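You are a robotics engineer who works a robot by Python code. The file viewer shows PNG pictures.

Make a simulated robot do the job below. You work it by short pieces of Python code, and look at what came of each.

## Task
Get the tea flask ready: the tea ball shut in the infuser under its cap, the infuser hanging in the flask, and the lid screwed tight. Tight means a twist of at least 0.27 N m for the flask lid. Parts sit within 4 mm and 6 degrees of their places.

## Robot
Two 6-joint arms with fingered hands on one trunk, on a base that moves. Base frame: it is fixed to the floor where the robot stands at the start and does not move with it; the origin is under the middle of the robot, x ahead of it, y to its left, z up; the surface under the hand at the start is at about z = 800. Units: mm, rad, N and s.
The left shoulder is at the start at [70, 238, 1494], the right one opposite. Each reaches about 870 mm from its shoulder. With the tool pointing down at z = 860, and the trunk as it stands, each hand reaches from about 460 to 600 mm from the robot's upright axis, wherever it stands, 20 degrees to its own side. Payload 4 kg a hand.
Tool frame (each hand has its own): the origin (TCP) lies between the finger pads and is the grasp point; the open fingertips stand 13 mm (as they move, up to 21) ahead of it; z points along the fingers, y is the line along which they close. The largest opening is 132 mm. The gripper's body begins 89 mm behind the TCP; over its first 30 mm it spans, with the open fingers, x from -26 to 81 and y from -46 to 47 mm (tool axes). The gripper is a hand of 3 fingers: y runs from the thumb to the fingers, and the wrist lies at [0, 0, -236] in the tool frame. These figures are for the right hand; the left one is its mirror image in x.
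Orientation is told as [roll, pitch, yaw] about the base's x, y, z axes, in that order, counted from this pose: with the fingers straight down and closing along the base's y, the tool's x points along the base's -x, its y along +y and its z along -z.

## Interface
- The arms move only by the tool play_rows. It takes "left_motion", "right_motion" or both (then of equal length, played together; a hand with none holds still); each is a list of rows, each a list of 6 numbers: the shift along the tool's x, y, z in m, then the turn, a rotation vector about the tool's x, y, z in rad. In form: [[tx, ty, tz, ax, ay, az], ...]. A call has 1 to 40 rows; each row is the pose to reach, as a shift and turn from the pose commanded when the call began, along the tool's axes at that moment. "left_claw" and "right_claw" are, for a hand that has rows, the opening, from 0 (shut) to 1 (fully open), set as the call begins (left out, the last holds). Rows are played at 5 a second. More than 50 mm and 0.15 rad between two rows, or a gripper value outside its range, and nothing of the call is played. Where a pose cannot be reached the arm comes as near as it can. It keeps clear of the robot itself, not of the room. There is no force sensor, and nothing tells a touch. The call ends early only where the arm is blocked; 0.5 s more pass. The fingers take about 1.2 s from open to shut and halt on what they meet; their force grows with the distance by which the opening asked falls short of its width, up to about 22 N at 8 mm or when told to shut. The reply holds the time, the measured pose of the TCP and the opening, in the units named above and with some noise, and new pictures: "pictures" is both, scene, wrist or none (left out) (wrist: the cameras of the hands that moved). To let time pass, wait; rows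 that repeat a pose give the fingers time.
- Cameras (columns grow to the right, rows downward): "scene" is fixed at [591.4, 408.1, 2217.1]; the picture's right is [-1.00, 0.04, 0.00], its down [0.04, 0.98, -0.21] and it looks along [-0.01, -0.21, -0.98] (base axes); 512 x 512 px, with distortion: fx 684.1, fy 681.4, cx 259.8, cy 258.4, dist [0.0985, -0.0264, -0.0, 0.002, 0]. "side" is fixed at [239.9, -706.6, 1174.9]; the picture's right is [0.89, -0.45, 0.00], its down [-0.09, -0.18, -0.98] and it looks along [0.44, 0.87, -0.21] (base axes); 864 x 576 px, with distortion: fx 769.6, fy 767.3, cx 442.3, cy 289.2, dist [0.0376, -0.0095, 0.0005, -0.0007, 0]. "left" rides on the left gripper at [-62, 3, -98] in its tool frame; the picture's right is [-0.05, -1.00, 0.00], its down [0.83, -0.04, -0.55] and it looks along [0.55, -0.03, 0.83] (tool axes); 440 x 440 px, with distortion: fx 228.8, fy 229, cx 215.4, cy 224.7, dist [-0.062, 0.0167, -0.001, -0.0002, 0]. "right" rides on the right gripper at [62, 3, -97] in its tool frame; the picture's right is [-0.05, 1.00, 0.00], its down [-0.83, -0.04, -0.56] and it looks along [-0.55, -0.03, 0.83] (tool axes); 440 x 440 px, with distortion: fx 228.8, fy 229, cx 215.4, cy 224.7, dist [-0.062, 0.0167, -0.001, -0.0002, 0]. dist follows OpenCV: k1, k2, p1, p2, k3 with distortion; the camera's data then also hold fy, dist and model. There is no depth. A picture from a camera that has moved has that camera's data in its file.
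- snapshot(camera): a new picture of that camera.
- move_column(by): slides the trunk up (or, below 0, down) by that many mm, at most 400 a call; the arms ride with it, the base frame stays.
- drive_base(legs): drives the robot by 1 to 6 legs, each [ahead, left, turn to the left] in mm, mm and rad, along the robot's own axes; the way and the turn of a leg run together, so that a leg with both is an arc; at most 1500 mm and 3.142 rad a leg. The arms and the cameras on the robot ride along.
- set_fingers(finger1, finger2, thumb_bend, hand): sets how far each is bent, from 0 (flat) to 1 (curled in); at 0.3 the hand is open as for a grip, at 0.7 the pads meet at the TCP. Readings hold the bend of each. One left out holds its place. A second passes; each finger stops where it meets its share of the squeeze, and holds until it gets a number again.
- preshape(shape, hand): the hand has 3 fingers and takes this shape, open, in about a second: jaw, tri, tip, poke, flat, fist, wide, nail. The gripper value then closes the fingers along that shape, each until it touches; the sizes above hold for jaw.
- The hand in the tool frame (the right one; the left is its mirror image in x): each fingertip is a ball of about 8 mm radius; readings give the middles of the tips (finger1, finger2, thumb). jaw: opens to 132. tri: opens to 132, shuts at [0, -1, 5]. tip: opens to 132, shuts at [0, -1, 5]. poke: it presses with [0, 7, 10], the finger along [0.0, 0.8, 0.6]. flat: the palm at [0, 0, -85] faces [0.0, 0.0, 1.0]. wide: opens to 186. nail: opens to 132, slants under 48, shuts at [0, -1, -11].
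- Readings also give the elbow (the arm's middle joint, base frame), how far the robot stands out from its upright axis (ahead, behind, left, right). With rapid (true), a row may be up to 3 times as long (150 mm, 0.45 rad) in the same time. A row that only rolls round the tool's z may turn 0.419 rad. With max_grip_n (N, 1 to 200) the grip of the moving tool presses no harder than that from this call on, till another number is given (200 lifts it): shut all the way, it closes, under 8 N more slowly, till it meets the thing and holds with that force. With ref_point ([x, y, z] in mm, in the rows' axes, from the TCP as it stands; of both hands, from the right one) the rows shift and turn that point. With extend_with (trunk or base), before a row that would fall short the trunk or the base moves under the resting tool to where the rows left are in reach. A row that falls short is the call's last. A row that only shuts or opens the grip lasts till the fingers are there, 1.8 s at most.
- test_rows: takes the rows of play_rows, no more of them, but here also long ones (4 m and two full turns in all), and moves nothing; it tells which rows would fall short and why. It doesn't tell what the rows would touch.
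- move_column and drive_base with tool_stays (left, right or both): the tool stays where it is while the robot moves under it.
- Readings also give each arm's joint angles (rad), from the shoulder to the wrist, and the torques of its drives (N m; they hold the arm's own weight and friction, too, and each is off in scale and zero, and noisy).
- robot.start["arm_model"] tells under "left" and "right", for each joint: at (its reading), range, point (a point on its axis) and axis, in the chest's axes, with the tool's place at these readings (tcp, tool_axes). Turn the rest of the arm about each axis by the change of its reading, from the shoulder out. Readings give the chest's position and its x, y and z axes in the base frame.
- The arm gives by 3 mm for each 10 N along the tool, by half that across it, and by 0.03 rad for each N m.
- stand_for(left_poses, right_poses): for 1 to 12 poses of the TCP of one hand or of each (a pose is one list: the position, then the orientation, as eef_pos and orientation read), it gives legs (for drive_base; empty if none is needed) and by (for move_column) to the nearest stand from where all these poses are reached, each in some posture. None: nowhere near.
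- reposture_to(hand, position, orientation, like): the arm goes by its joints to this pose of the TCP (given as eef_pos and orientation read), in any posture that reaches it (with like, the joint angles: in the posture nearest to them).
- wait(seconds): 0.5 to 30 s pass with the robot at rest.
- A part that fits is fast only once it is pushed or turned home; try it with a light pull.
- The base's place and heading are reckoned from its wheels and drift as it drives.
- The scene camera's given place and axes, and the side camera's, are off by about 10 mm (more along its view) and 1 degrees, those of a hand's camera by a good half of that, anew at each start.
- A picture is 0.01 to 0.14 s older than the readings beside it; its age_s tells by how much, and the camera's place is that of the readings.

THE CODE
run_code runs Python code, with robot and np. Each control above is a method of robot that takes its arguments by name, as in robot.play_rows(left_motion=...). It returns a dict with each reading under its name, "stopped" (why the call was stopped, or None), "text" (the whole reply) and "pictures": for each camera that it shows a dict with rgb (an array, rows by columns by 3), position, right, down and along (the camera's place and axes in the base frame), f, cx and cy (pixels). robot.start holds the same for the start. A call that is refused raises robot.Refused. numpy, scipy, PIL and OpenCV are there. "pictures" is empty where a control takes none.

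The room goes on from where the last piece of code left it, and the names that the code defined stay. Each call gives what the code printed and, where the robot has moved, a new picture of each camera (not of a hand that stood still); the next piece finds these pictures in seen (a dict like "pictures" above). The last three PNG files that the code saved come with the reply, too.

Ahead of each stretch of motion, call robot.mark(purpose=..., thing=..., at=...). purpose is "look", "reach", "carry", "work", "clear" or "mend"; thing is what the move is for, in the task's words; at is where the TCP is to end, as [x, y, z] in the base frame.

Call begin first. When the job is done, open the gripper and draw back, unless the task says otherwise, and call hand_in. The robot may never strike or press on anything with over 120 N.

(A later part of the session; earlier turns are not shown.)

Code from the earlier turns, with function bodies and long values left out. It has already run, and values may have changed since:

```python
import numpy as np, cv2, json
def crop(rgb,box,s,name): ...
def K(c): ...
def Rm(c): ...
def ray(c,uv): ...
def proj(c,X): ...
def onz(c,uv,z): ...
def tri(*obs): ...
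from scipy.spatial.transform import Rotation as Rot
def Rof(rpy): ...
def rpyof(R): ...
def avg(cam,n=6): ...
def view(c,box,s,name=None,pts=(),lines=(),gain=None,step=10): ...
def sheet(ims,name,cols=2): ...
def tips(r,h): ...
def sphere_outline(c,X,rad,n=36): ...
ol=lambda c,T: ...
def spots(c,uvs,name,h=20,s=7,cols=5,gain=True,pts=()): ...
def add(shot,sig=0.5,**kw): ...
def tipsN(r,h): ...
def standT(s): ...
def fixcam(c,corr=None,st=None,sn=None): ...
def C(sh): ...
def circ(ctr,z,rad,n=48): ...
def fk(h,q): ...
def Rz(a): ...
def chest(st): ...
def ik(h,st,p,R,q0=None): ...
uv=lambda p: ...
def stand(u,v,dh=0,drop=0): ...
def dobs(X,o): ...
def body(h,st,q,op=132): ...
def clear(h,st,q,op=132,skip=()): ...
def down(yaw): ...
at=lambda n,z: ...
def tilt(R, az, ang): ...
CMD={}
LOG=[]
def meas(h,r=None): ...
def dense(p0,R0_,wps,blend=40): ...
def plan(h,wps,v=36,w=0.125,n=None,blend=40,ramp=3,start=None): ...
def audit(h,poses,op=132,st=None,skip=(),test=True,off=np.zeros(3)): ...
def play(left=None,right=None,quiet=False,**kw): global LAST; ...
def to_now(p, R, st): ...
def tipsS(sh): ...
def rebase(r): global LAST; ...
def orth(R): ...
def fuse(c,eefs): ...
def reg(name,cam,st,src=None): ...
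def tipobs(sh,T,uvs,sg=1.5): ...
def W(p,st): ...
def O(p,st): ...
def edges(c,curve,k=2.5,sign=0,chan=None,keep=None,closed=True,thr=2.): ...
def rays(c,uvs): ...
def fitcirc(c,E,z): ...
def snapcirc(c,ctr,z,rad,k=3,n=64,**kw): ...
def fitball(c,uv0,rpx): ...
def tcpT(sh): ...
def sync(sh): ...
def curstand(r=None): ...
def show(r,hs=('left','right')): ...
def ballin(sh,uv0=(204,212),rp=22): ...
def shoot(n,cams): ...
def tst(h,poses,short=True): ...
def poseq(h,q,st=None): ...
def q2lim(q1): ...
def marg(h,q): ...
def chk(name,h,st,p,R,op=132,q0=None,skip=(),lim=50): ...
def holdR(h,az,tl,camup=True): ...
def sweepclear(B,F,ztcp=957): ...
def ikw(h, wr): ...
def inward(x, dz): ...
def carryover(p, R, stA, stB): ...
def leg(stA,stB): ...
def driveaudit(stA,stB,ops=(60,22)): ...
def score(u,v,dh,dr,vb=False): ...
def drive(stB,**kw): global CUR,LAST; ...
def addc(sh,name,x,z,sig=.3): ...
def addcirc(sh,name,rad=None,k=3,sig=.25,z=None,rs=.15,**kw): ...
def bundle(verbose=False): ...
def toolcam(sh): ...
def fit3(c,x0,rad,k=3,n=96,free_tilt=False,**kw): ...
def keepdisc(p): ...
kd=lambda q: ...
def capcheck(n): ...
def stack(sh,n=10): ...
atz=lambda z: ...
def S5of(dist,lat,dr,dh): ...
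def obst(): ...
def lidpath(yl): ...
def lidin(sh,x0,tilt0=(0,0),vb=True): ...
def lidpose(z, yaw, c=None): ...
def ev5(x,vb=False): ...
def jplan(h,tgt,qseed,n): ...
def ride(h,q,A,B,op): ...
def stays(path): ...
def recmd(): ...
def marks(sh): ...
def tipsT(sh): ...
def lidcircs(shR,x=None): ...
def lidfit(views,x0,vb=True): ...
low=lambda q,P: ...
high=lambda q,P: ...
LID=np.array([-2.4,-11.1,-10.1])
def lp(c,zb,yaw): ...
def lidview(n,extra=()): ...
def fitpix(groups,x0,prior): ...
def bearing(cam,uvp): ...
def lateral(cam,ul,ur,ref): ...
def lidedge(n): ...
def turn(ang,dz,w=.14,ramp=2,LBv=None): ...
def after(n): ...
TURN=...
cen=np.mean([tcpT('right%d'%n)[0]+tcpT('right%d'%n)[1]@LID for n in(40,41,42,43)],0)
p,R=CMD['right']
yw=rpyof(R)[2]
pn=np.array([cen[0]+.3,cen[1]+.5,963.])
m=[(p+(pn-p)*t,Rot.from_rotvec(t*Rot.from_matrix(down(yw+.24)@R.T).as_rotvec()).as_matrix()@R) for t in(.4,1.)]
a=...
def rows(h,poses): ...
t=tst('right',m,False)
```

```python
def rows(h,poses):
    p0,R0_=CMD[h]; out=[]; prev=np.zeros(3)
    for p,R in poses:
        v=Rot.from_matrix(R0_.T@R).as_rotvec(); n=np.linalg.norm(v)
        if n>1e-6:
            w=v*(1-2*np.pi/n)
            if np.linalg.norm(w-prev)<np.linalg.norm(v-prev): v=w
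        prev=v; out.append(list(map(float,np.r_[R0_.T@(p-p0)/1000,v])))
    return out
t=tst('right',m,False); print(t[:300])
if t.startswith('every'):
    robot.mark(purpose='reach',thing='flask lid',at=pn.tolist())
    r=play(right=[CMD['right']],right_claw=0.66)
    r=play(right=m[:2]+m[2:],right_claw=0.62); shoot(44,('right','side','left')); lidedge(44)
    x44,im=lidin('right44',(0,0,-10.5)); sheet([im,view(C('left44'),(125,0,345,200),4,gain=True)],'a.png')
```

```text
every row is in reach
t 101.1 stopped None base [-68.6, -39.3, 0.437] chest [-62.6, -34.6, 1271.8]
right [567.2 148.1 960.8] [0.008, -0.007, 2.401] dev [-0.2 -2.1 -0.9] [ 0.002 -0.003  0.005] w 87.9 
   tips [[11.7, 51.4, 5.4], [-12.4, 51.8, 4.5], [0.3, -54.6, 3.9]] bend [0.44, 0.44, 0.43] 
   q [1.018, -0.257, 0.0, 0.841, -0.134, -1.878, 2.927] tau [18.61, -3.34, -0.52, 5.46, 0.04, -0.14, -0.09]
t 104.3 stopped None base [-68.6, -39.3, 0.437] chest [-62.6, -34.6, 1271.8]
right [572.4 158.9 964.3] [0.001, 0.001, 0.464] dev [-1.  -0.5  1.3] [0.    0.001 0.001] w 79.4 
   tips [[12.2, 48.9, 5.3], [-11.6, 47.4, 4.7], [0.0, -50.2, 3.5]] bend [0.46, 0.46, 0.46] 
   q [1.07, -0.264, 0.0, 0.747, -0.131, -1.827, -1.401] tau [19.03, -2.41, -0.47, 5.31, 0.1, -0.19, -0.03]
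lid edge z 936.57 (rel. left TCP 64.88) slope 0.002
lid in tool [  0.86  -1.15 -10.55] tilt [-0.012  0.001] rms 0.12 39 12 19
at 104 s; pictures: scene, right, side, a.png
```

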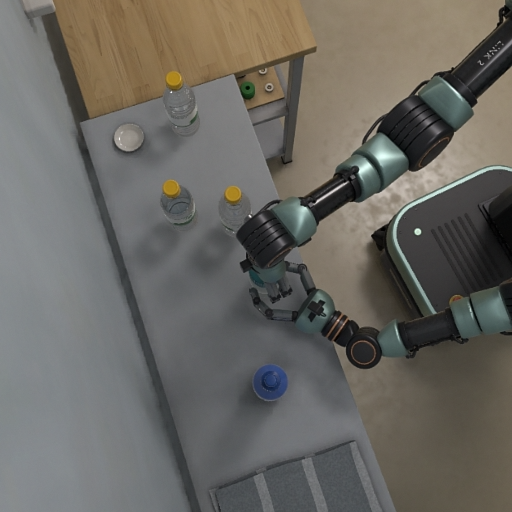

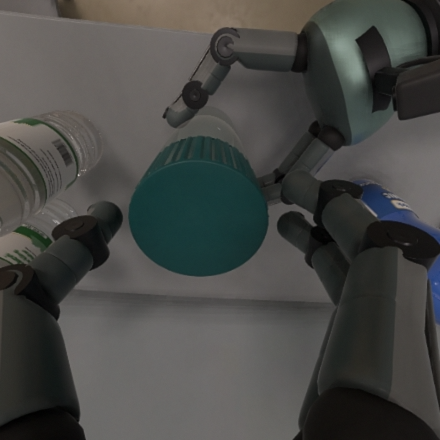

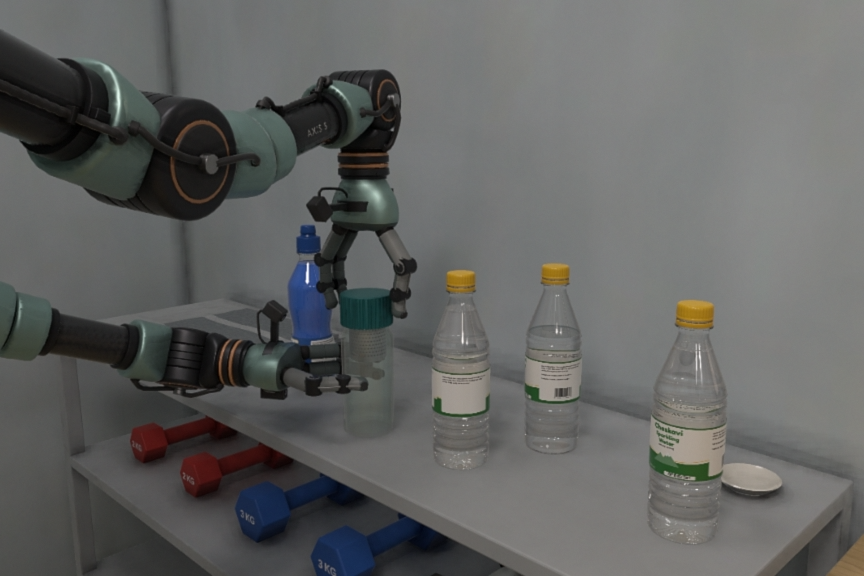

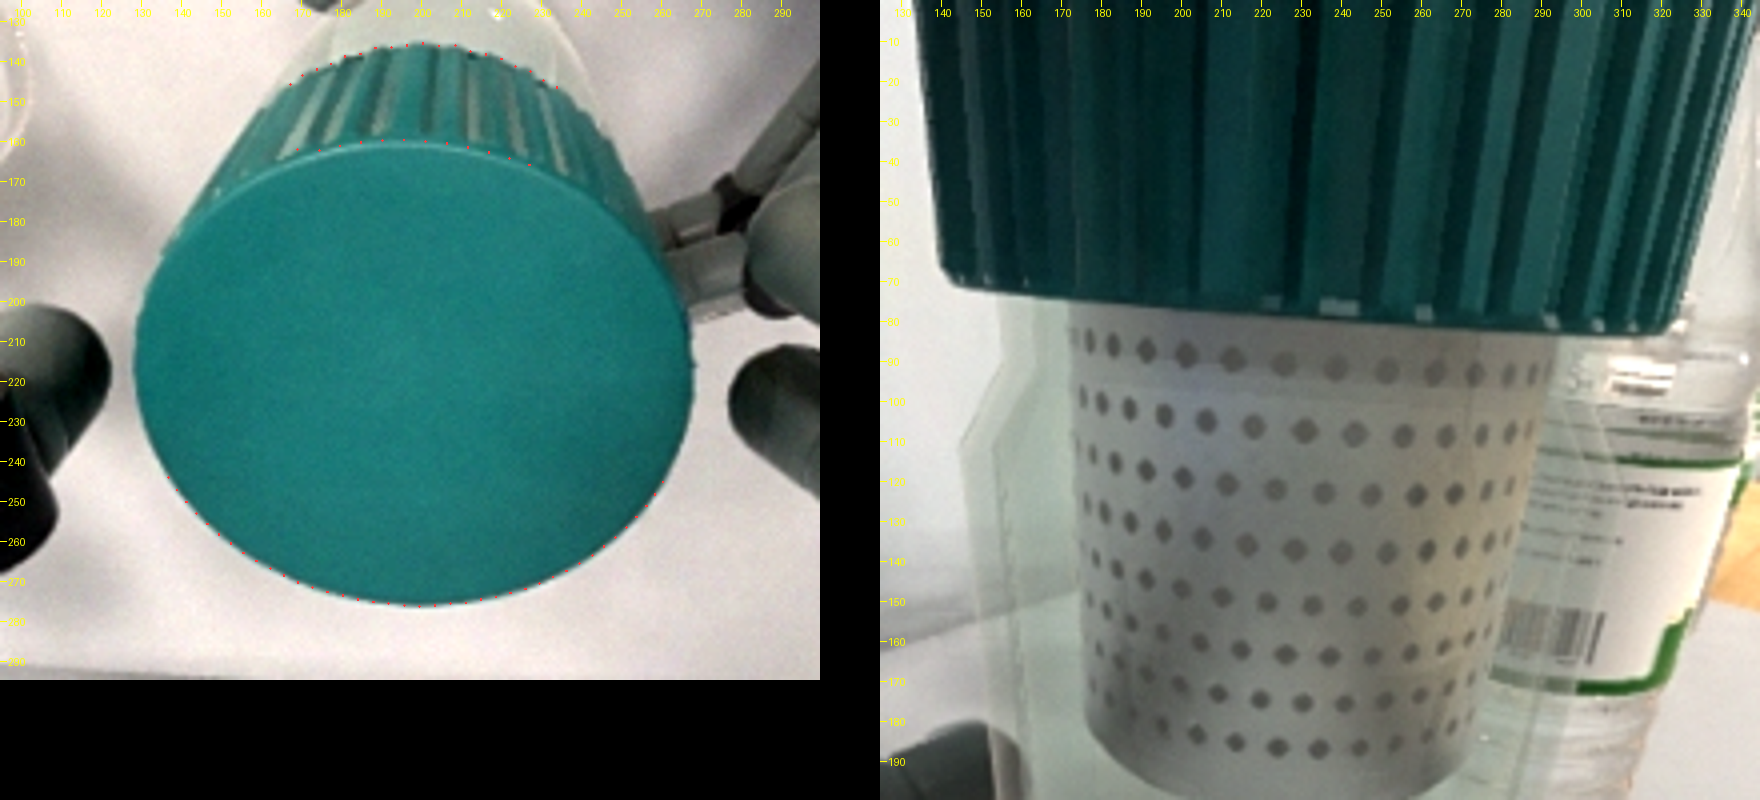

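```python
p,R=CMD['right']; p2=p+R@[.9,-1.1,0]
robot.mark(purpose='work',thing='flask lid',at=p2.tolist())
r=play(right=[(p2,R)],right_claw=0.49,quiet=True)
r=play(right=[CMD['right']],left=[CMD['left']],right_claw=0.36,left_claw=0.365); shoot(45,('right','left','side'))
x45,im=lidin('right45',(0,0,-10.5)); im.save('a.png'); lidedge(45)
```

```text
t 106.3 stopped None base [-68.6, -39.3, 0.437] chest [-62.6, -34.7, 1271.8]
left [570.  159.4 872.4] [0.009, -1.535, -0.645] dev [ 0.4 -2.2  0.3] [-0.002 -0.004  0.001] w 57.2 
   tips [[-11.7, 36.3, 4.2], [11.3, 35.6, 6.0], [0.6, -38.1, 3.6]] bend [0.53, 0.53, 0.53] 
   q [0.599, -0.194, 0.0, 0.571, 1.653, -0.939, -0.464] tau [14.82, -4.37, -0.05, 5.18, 0.55, -0.23, -0.01]
right [572.1 157.6 963.2] [-0.001, 0.003, 0.461] dev [-1.  -0.4  0.2] [-0.002  0.002 -0.002] w 54.2 
   tips [[11.5, 36.5, 4.9], [-12.7, 35.6, 4.6], [-0.1, -35.0, 3.5]] bend [0.53, 0.53, 0.54] 
   q [1.061, -0.262, 0.0, 0.761, -0.131, -1.833, -1.4] tau [18.85, -2.87, -0.54, 5.41, 0.15, -0.23, -0.08]
lid in tool [ -0.1    0.24 -11.24] tilt [-0.008 -0.001] rms 0.12 39 12 19
lid edge z 936.56 (rel. left TCP 64.67) slope 0.004
at 106 s; pictures: scene, right, side, a.png
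```

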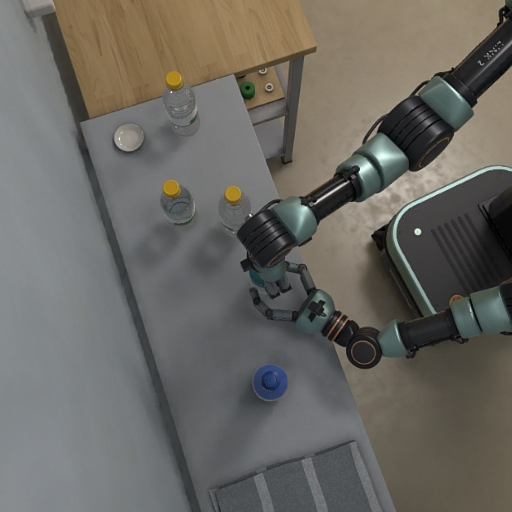

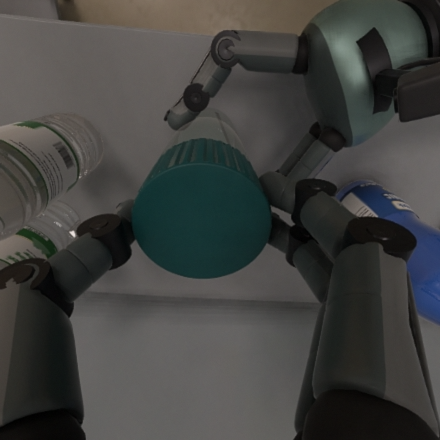

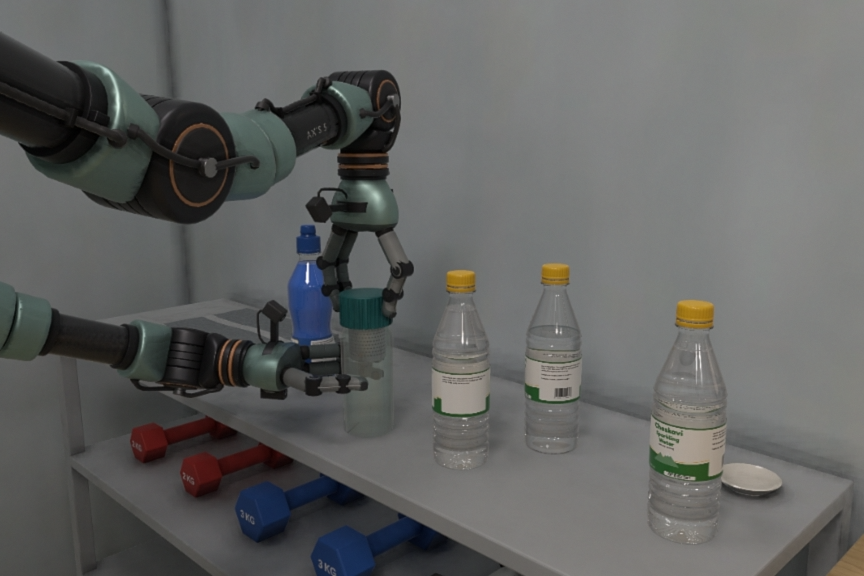

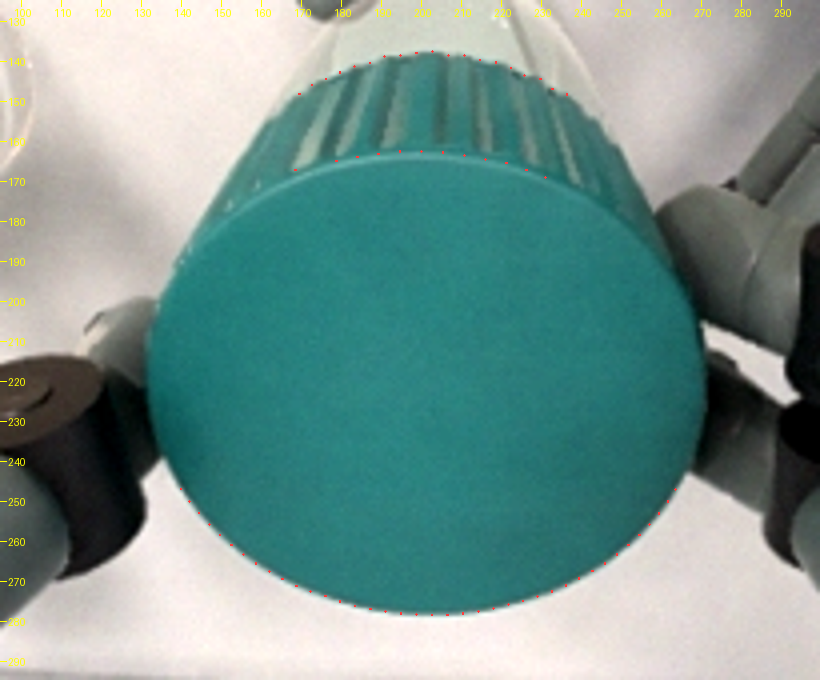

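```python
LB=np.array([0,0.2,26.])
robot.mark(purpose='work',thing='flask lid',at=[573,162,962])
P=turn(0.8,1.0,w=.14,ramp=1)
print(tst('right',P)[:80])
play(right=P); TURN+=0.8
after(46)
```

```text
every row is in reach
t 108.0 stopped None base [-68.6, -39.3, 0.437] chest [-63.0, -34.8, 1271.8]
right [572.1 157.2 962.1] [0.003, 0.001, -0.333] dev [-0.8 -0.8  0.1] [ 0.003 -0.     0.004] w 54.2 
   tips [[11.5, 36.5, 4.9], [-12.7, 35.6, 4.6], [0.1, -35.9, 4.1]] bend [0.53, 0.53, 0.54] 
   q [1.058, -0.26, 0.0, 0.766, -0.129, -1.833, -0.607] tau [18.01, -1.79, -0.44, 4.7, -0.05, 0.27, 0.01]
lid edge z 936.41 (rel. left TCP 64.48) slope 0.001
left [571.4, 163.6, 872.4] [-0.013, -1.535, -0.628] 56.8 [15.15, -4.57, 0.05, 5.29, 0.72, -0.65, -0.05]
at 108 s; pictures: scene, right, side, a.png
```

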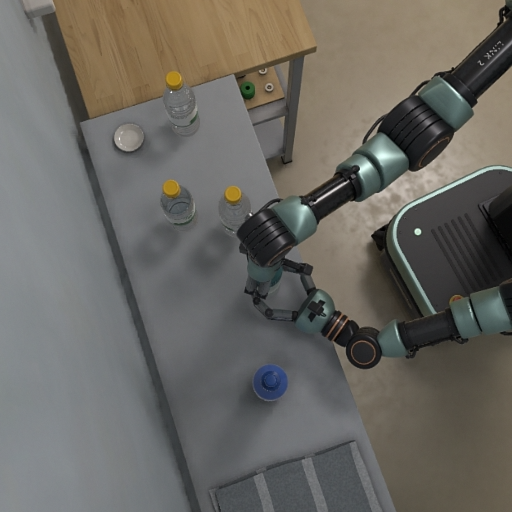

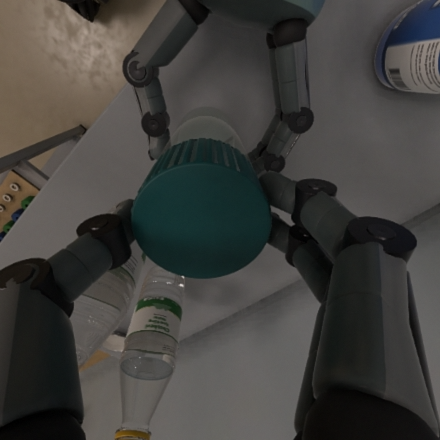

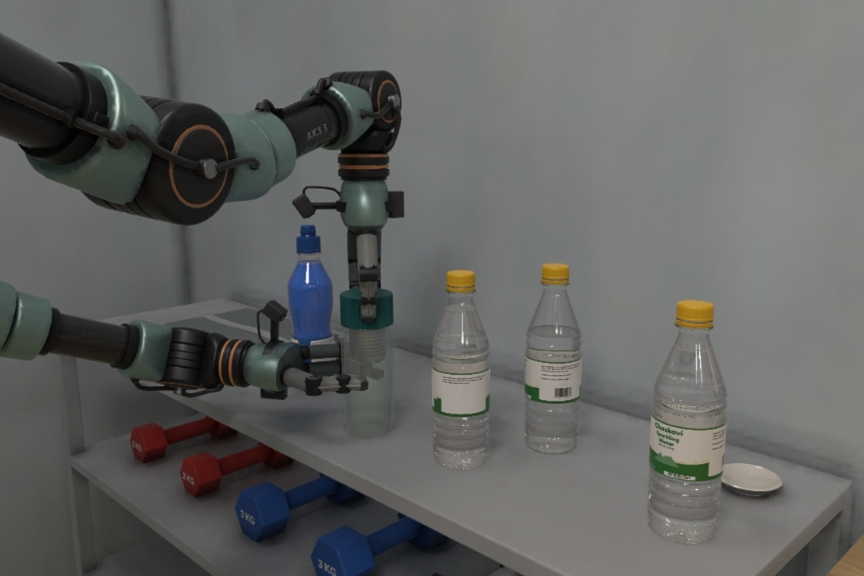

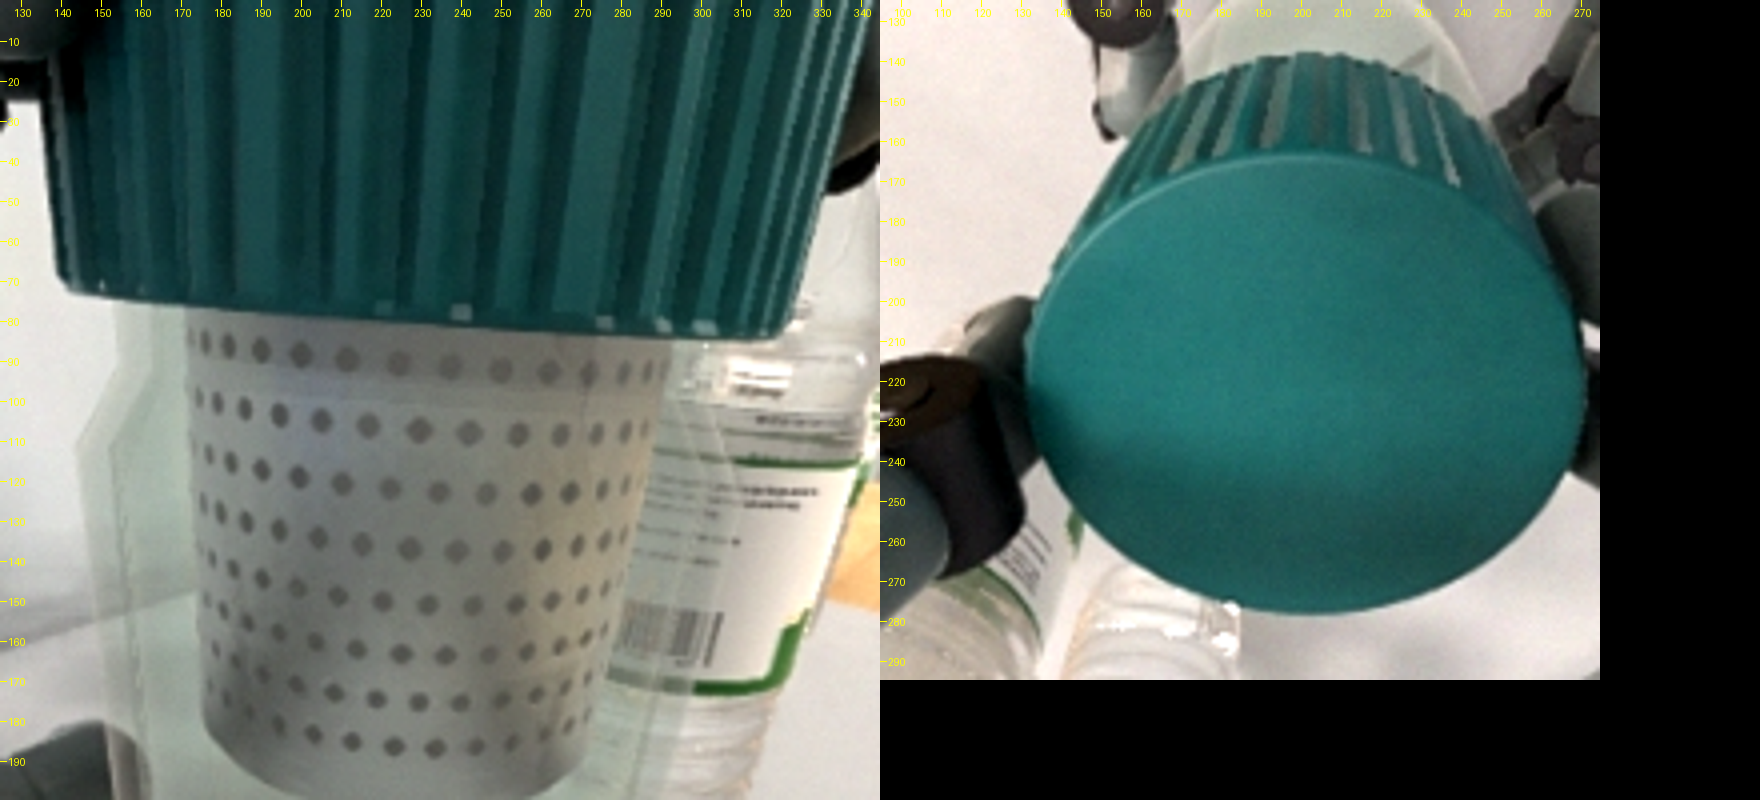

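```python
sheet([view(C('left45'),(125,0,345,200),4,gain=True),view(C('left46'),(125,0,345,200),4,gain=True)],'a.png')
sheet([view(C('right45'),(120,125,280,205),6,gain=True),view(C('right46'),(120,125,280,205),6,gain=True)],'b.png')
for r,c in LOG[-10:]: print(r['t'], r['right_orientation'][2], r['right_joint torques'][6], r['right_joint angles'][6], r['left_joint torques'][4:], r['right_grip_width'])
```

```text
88.4 1.934 -0.06 -2.882 [0.75, -0.97, -0.07] 53.5
92.7 -0.562 0.01 -0.356 [0.71, -0.82, 0.01] 53.3
96.5 -2.464 -0.04 1.52 [0.62, -0.88, 0.05] 53.3
98.2 3.1 -0.01 2.229 [0.75, -0.85, -0.05] 53.3
99.7 2.403 0.03 2.925 [0.83, -0.75, -0.04] 53.3
101.1 2.401 -0.09 2.927 [0.61, -0.42, 0.02] 87.9
104.3 0.464 -0.03 -1.401 [0.64, -0.38, 0.02] 79.4
105.0 0.461 -0.03 -1.401 [0.59, -0.38, 0.03] 70.7
106.3 0.461 -0.08 -1.4 [0.55, -0.23, -0.01] 54.2
108.0 -0.333 0.01 -0.607 [0.72, -0.65, -0.05] 54.2
at 108 s; pictures: a.png, b.png
```

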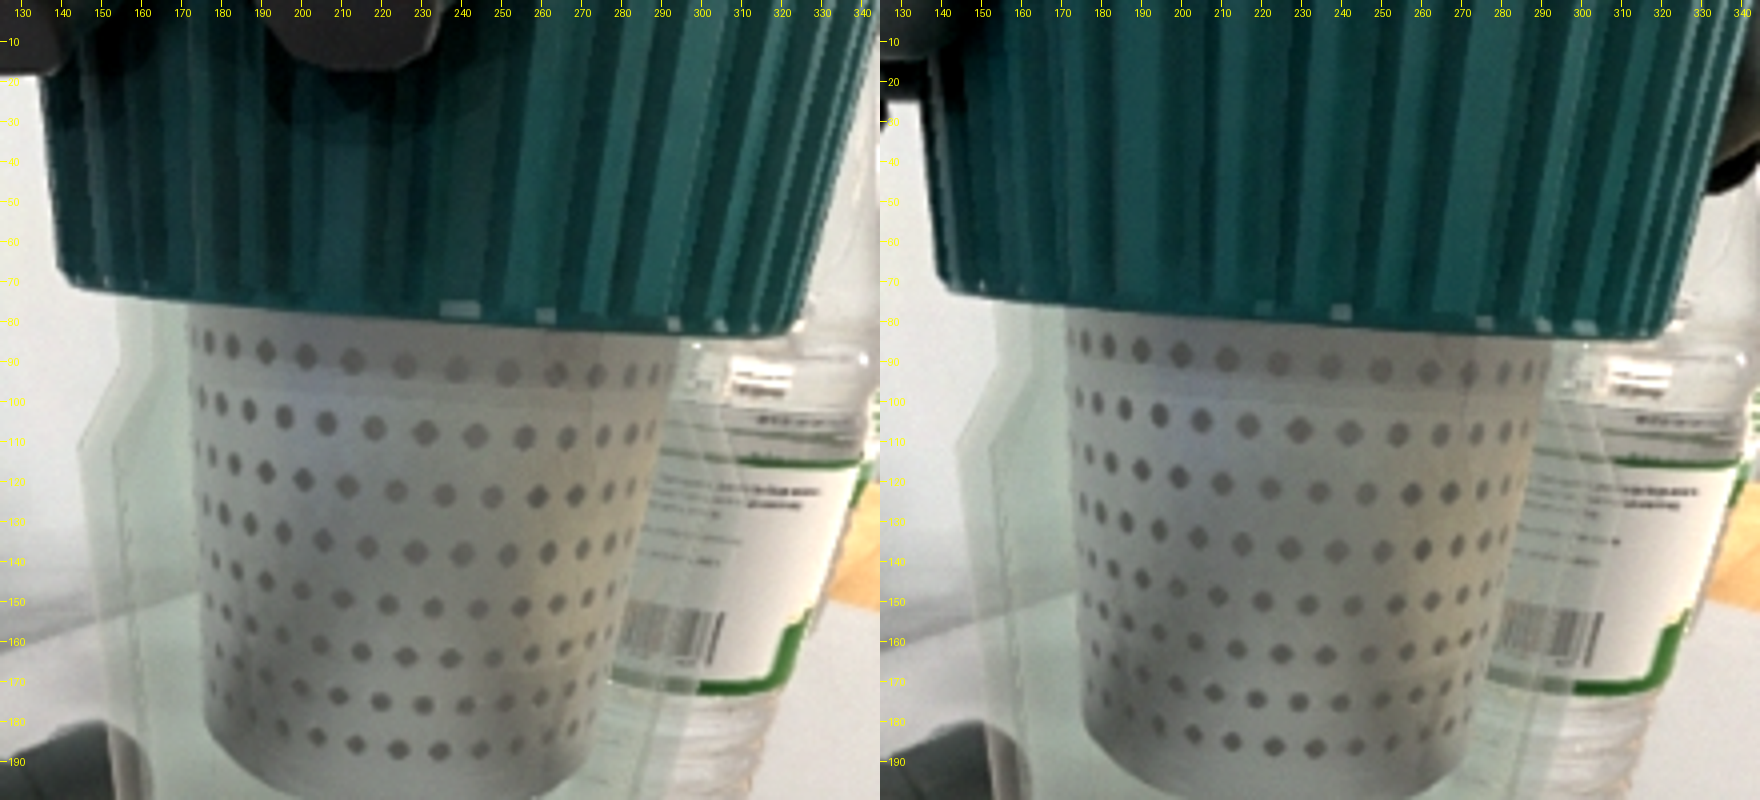

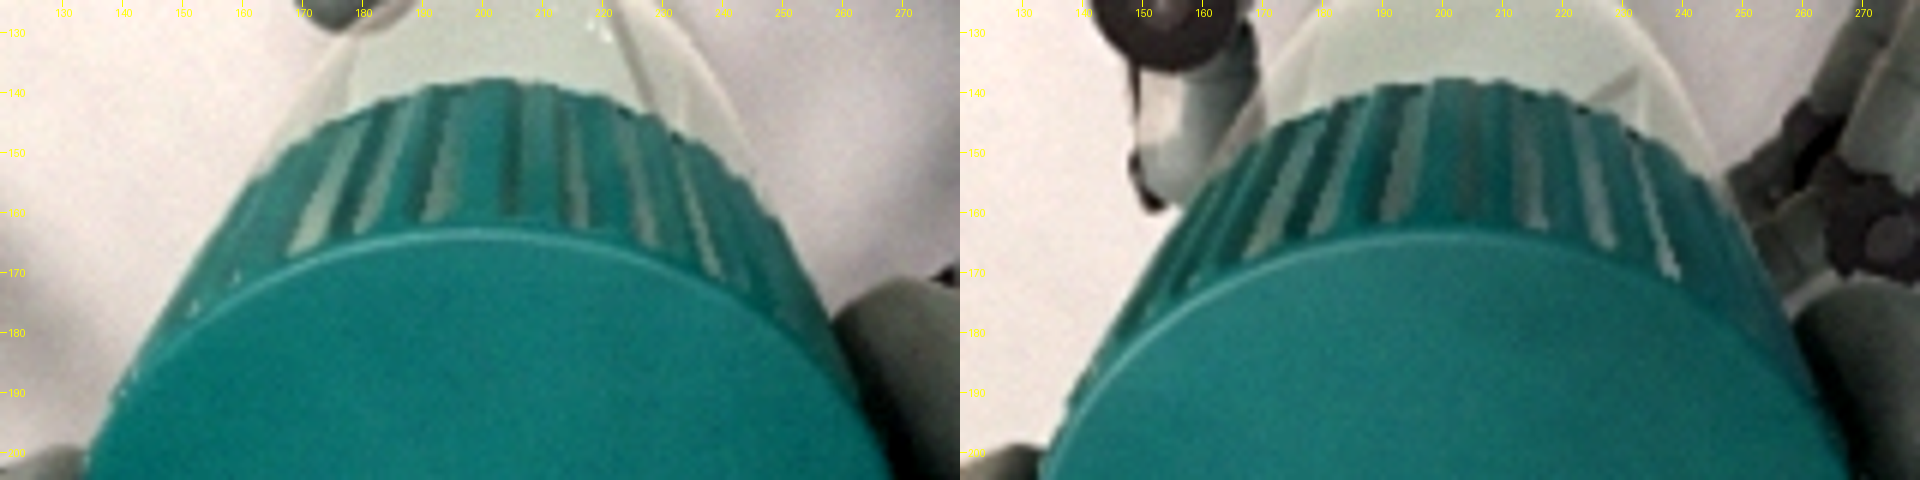

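```python
P=turn(1.0,0.5,w=.14,ramp=1)
print(tst('right',P)[:80])
play(right=P); TURN+=1.0
after(47)
```

```text
every row is in reach
t 110.1 stopped None base [-68.6, -39.3, 0.437] chest [-62.8, -34.6, 1271.8]
right [572.6 158.  963. ] [-0.003, -0.001, -1.335] dev [-0.2 -0.1  1.5] [-0.002  0.003  0.002] w 54.2 
   tips [[11.5, 36.5, 4.9], [-12.7, 35.6, 4.6], [0.1, -35.9, 4.1]] bend [0.53, 0.53, 0.54] 
   q [1.063, -0.264, 0.0, 0.754, -0.133, -1.829, 0.396] tau [18.68, -2.95, -0.47, 5.28, 0.04, 0.37, 0.0]
lid edge z 936.22 (rel. left TCP 64.23) slope -0.006
left [571.7, 163.7, 872.6] [-0.039, -1.531, -0.6] 56.8 [14.12, -4.09, -0.1, 5.63, 0.51, -0.71, 0.0]
at 110 s; pictures: scene, right, side, a.png
```

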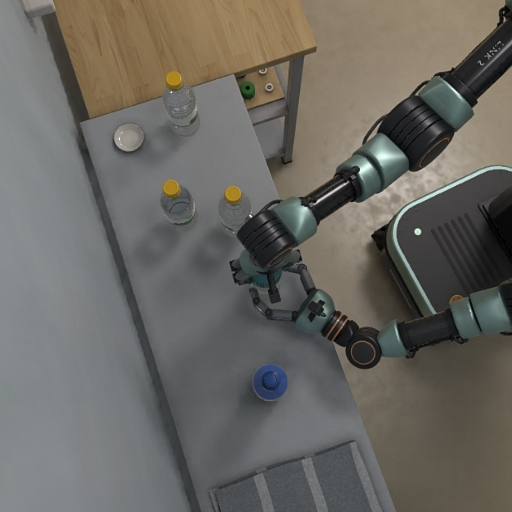

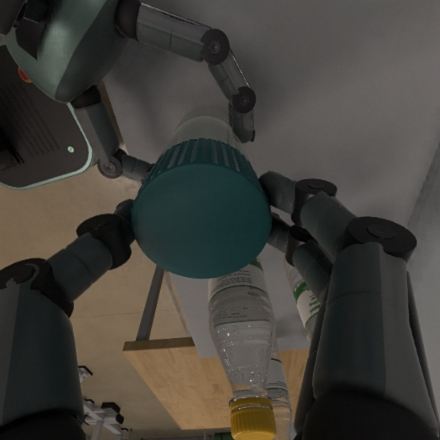

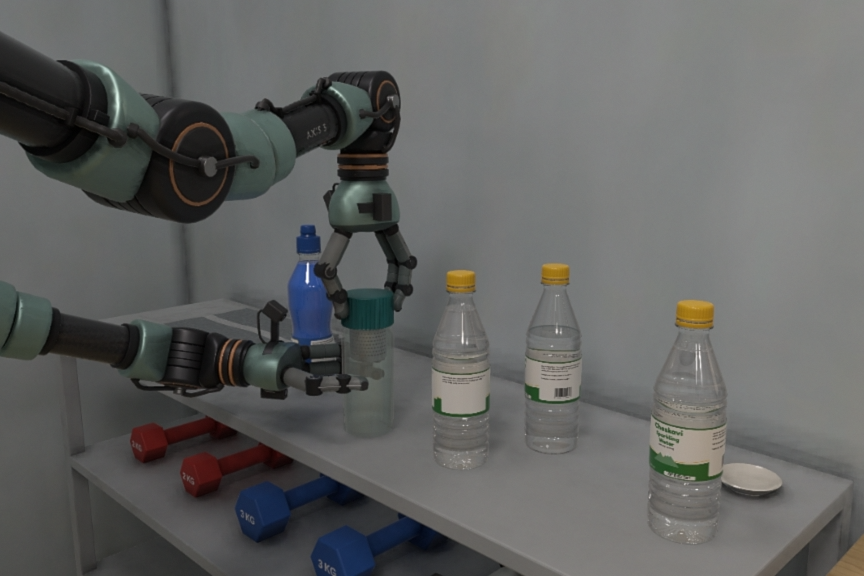

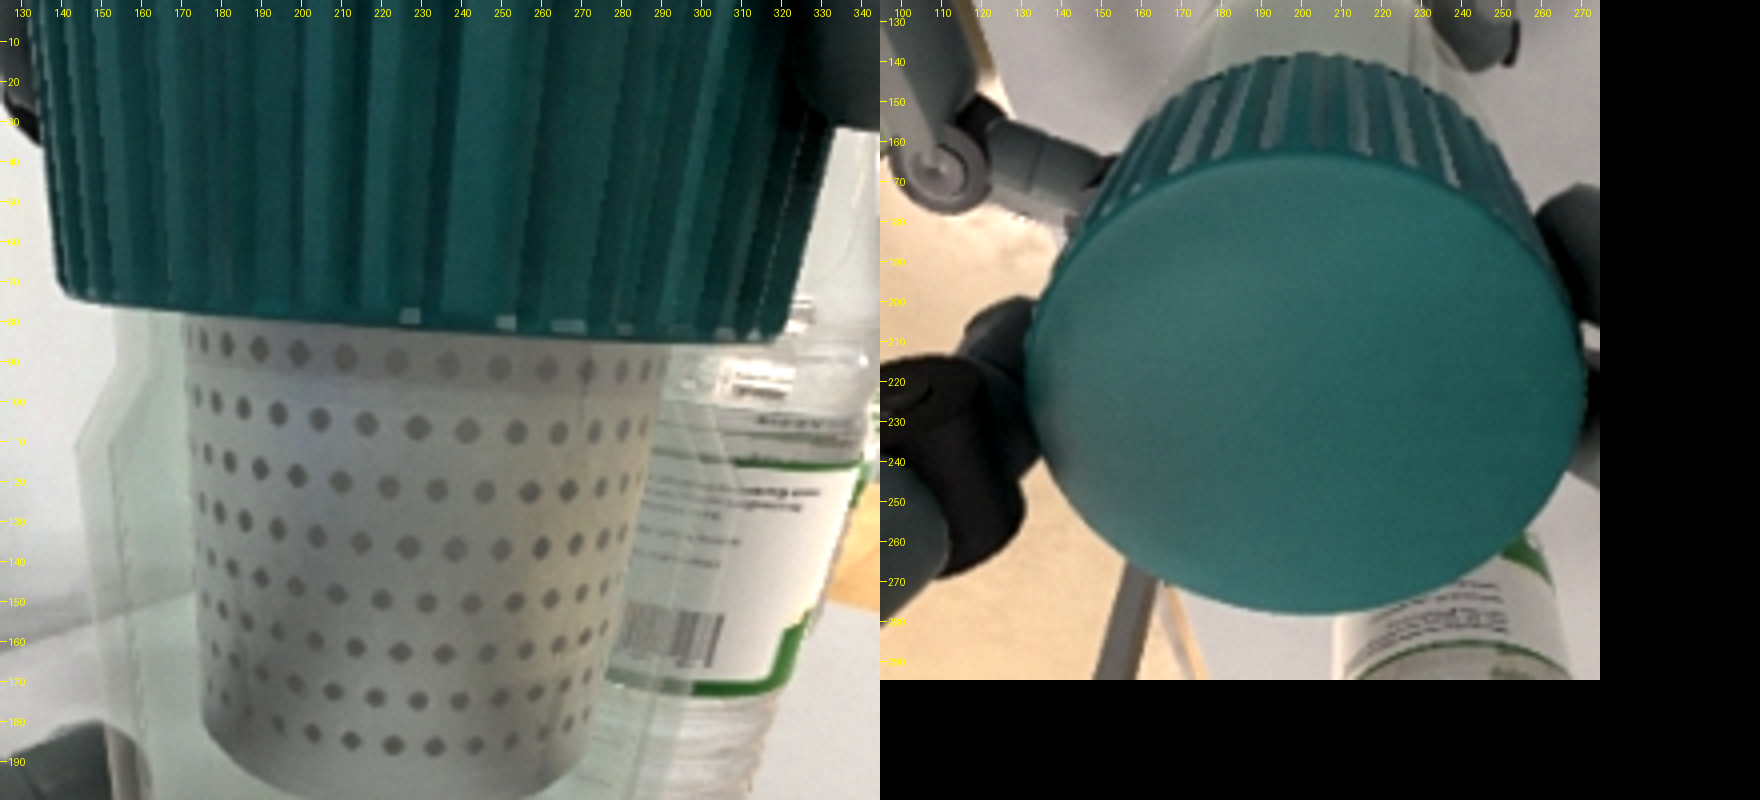

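```python
P=turn(1.1,0.45,w=.14,ramp=1)
print(tst('right',P)[:80])
play(right=P); TURN+=1.1
after(48)
```

```text
every row is in reach
t 112.4 stopped None base [-68.6, -39.3, 0.437] chest [-62.4, -34.6, 1272.3]
right [572.9 158.3 961.4] [-0.002, 0.001, -2.44] dev [ 0.1 -0.   0.4] [ 0.002  0.001 -0.003] w 54.2 
   tips [[11.5, 36.5, 4.9], [-12.7, 35.6, 4.6], [0.1, -35.9, 4.1]] bend [0.53, 0.53, 0.54] 
   q [1.061, -0.262, 0.0, 0.754, -0.131, -1.826, 1.499] tau [17.44, -1.21, -0.5, 4.99, -0.35, 0.24, 0.0]
lid edge z 935.90 (rel. left TCP 63.84) slope -0.009
left [571.4, 163.4, 872.6] [0.006, -1.532, -0.647] 56.8 [15.15, -3.42, -0.01, 5.21, 0.74, -0.46, -0.02]
at 112 s; pictures: scene, right, side, a.png
```

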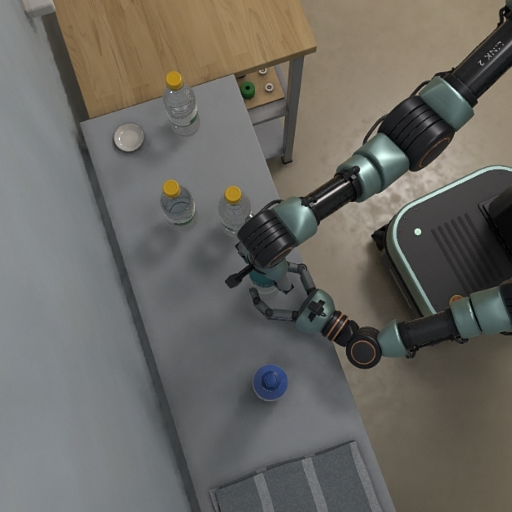

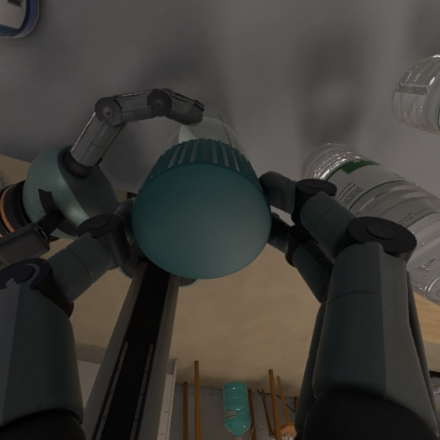

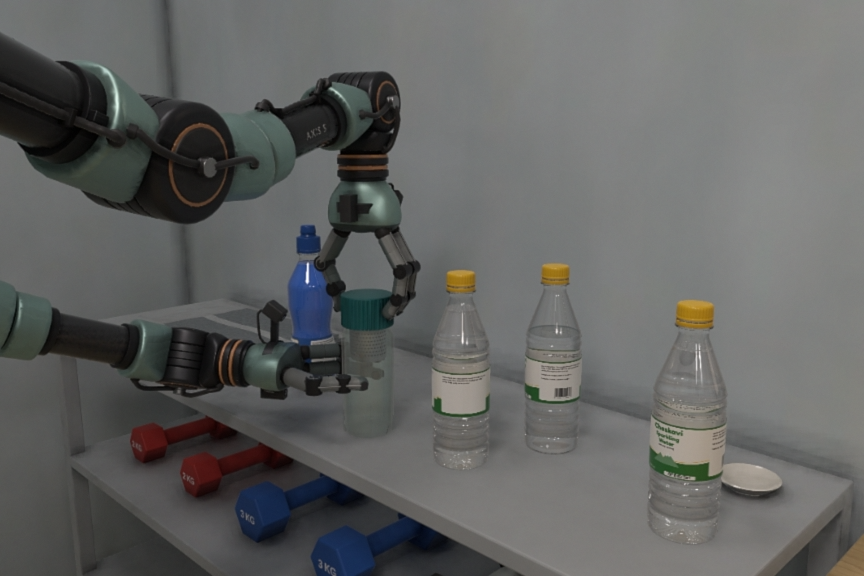

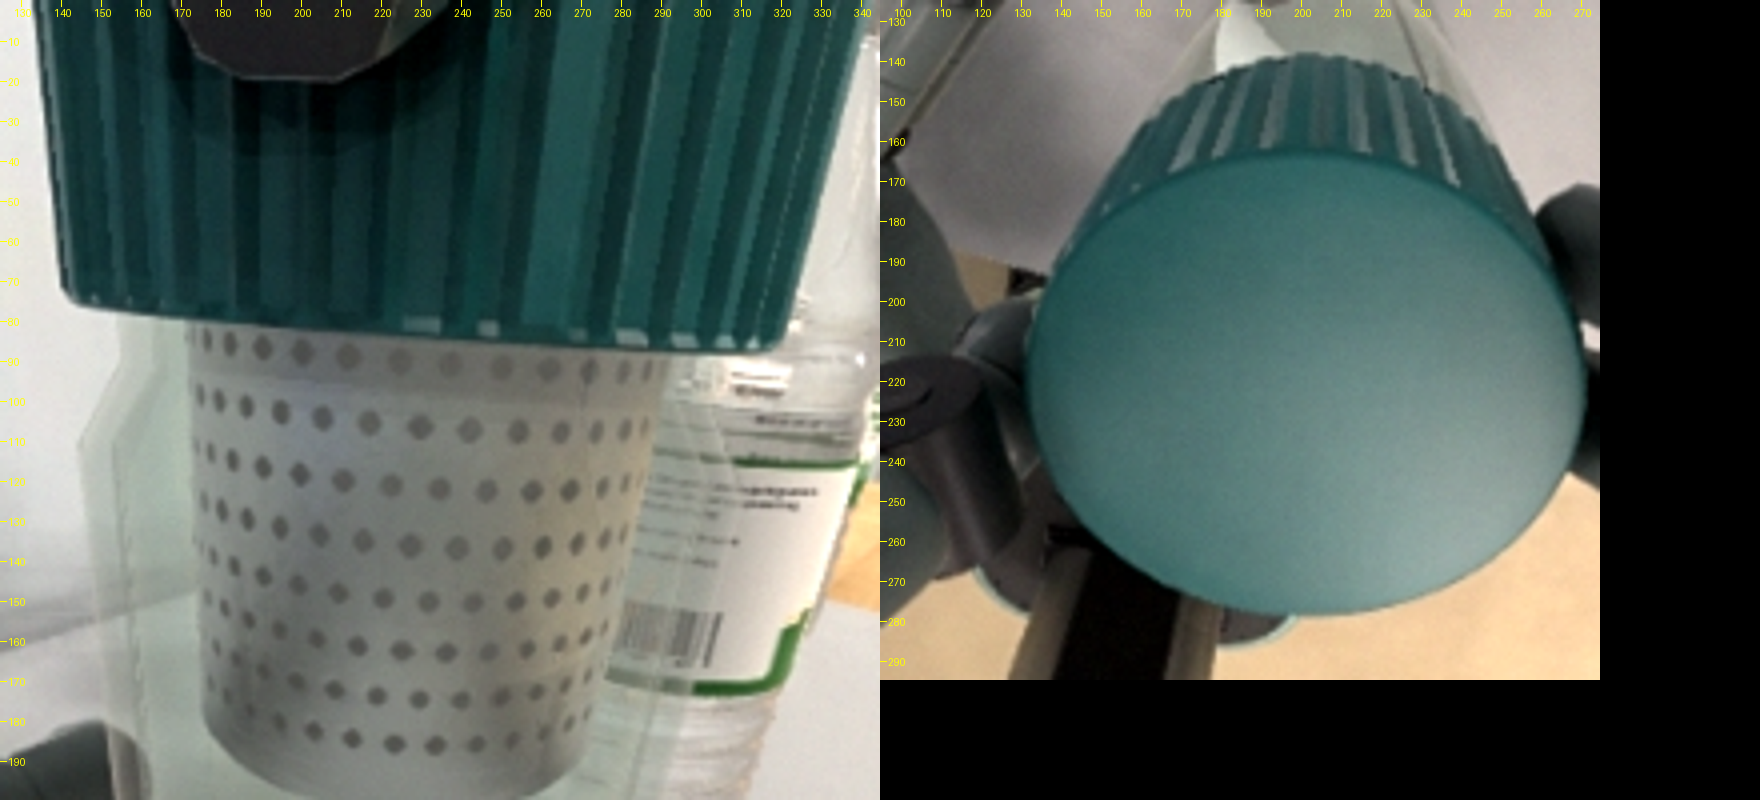

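```python
P=turn(1.4,0.6,w=.14,ramp=1)
print(tst('right',P)[:80])
play(right=P); TURN+=1.4
after(49)
```

```text
every row is in reach
t 114.8 stopped None base [-68.6, -39.3, 0.437] chest [-62.2, -34.6, 1272.3]
right [573.  157.3 960.6] [0.002, 0.001, 2.448] dev [-0.1 -1.   0.2] [-0.002  0.001  0.002] w 54.4 
   tips [[12.0, 34.5, 4.6], [-12.7, 35.6, 4.6], [0.1, -35.9, 4.1]] bend [0.53, 0.53, 0.54] 
   q [1.065, -0.262, 0.0, 0.745, -0.129, -1.822, 2.897] tau [17.6, -1.3, -0.48, 4.56, -0.25, -0.14, 0.0]
lid edge z 934.69 (rel. left TCP 62.95) slope 0.010
left [571.2, 163.4, 872.4] [0.039, -1.533, -0.68] 56.8 [15.6, -3.09, -0.01, 5.36, 0.85, -0.13, 0.06]
at 115 s; pictures: scene, right, side, a.png
```

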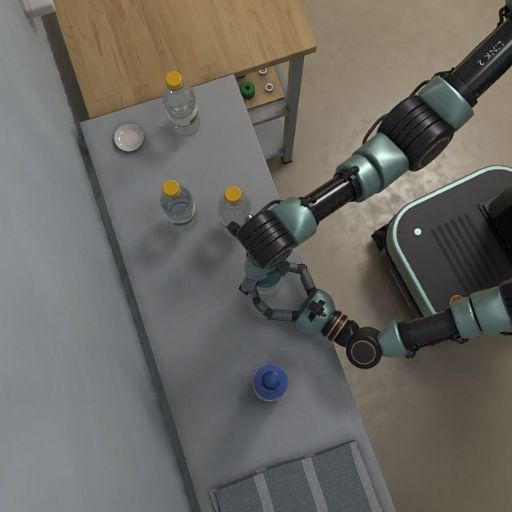

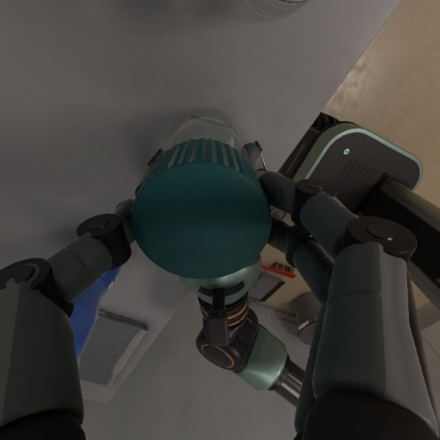

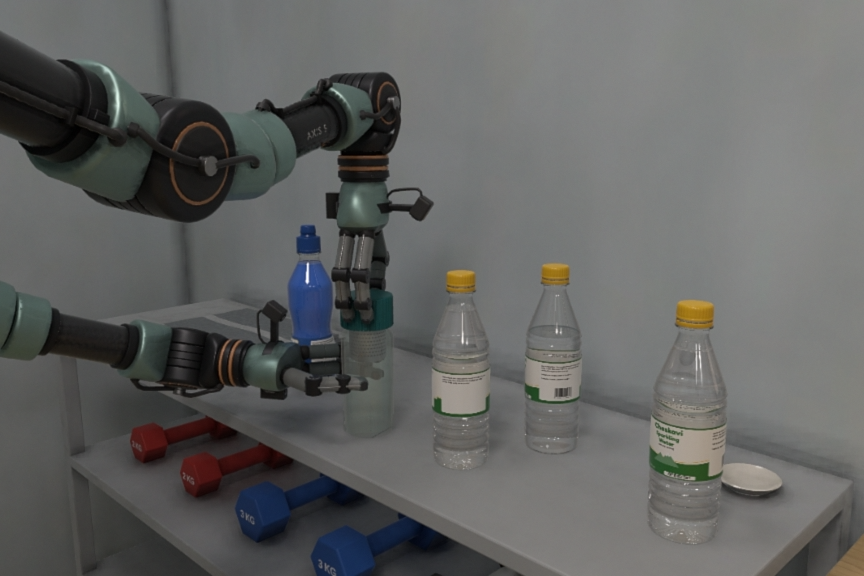

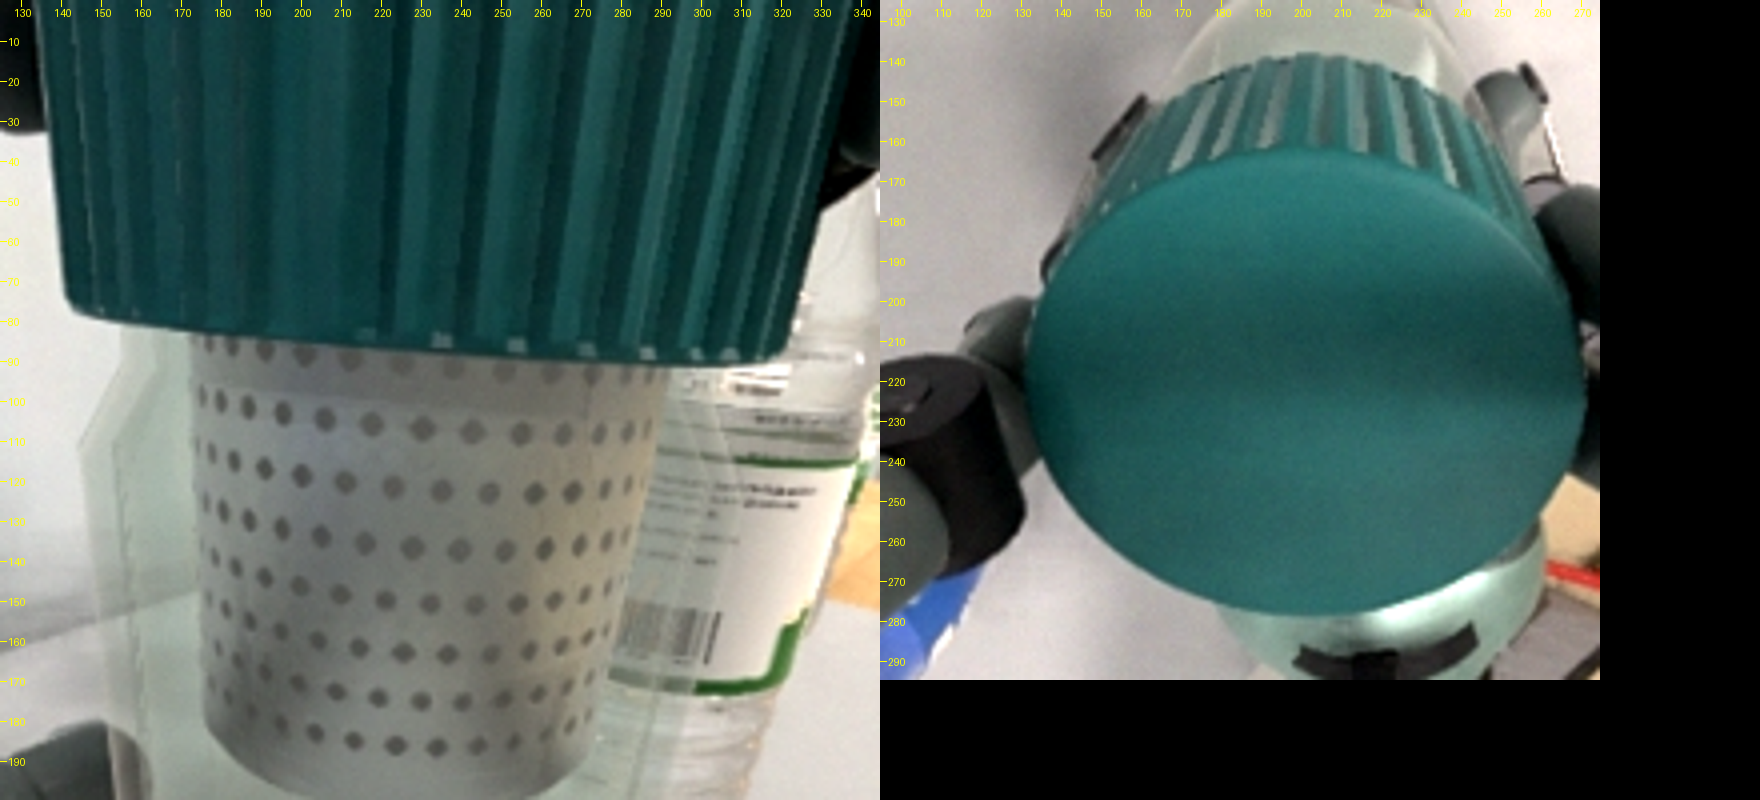

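```python
robot.mark(purpose='reach',thing='flask lid',at=[573,162,960])
p,R=CMD['right']
P=[(p,R)]+turn(-4.3,0.0,w=.38,ramp=1)
print(len(P),tst('right',P)[:80])
play(right=P,right_claw=.6)
after(50)
```

```text
14 every row is in reach
t 118.9 stopped None base [-68.6, -39.3, 0.437] chest [-62.5, -34.0, 1272.7]
right [571.8 157.1 959.3] [0.001, 0.002, 0.464] dev [-1.3 -0.9 -1.1] [0.    0.002 0.001] w 78.6 
   tips [[12.9, 46.3, 4.0], [-11.6, 46.5, 4.8], [0.1, -50.1, 4.7]] bend [0.46, 0.46, 0.46] 
   q [1.058, -0.262, 0.0, 0.761, -0.133, -1.829, -1.407] tau [19.21, -3.22, -0.5, 5.35, 0.1, -0.08, -0.09]
lid edge z 934.44 (rel. left TCP 62.77) slope 0.007
left [571.4, 163.7, 872.3] [0.012, -1.534, -0.65] 56.8 [14.97, -4.18, -0.02, 5.47, 0.67, -0.36, 0.02]
at 119 s; pictures: scene, right, side, a.png
```

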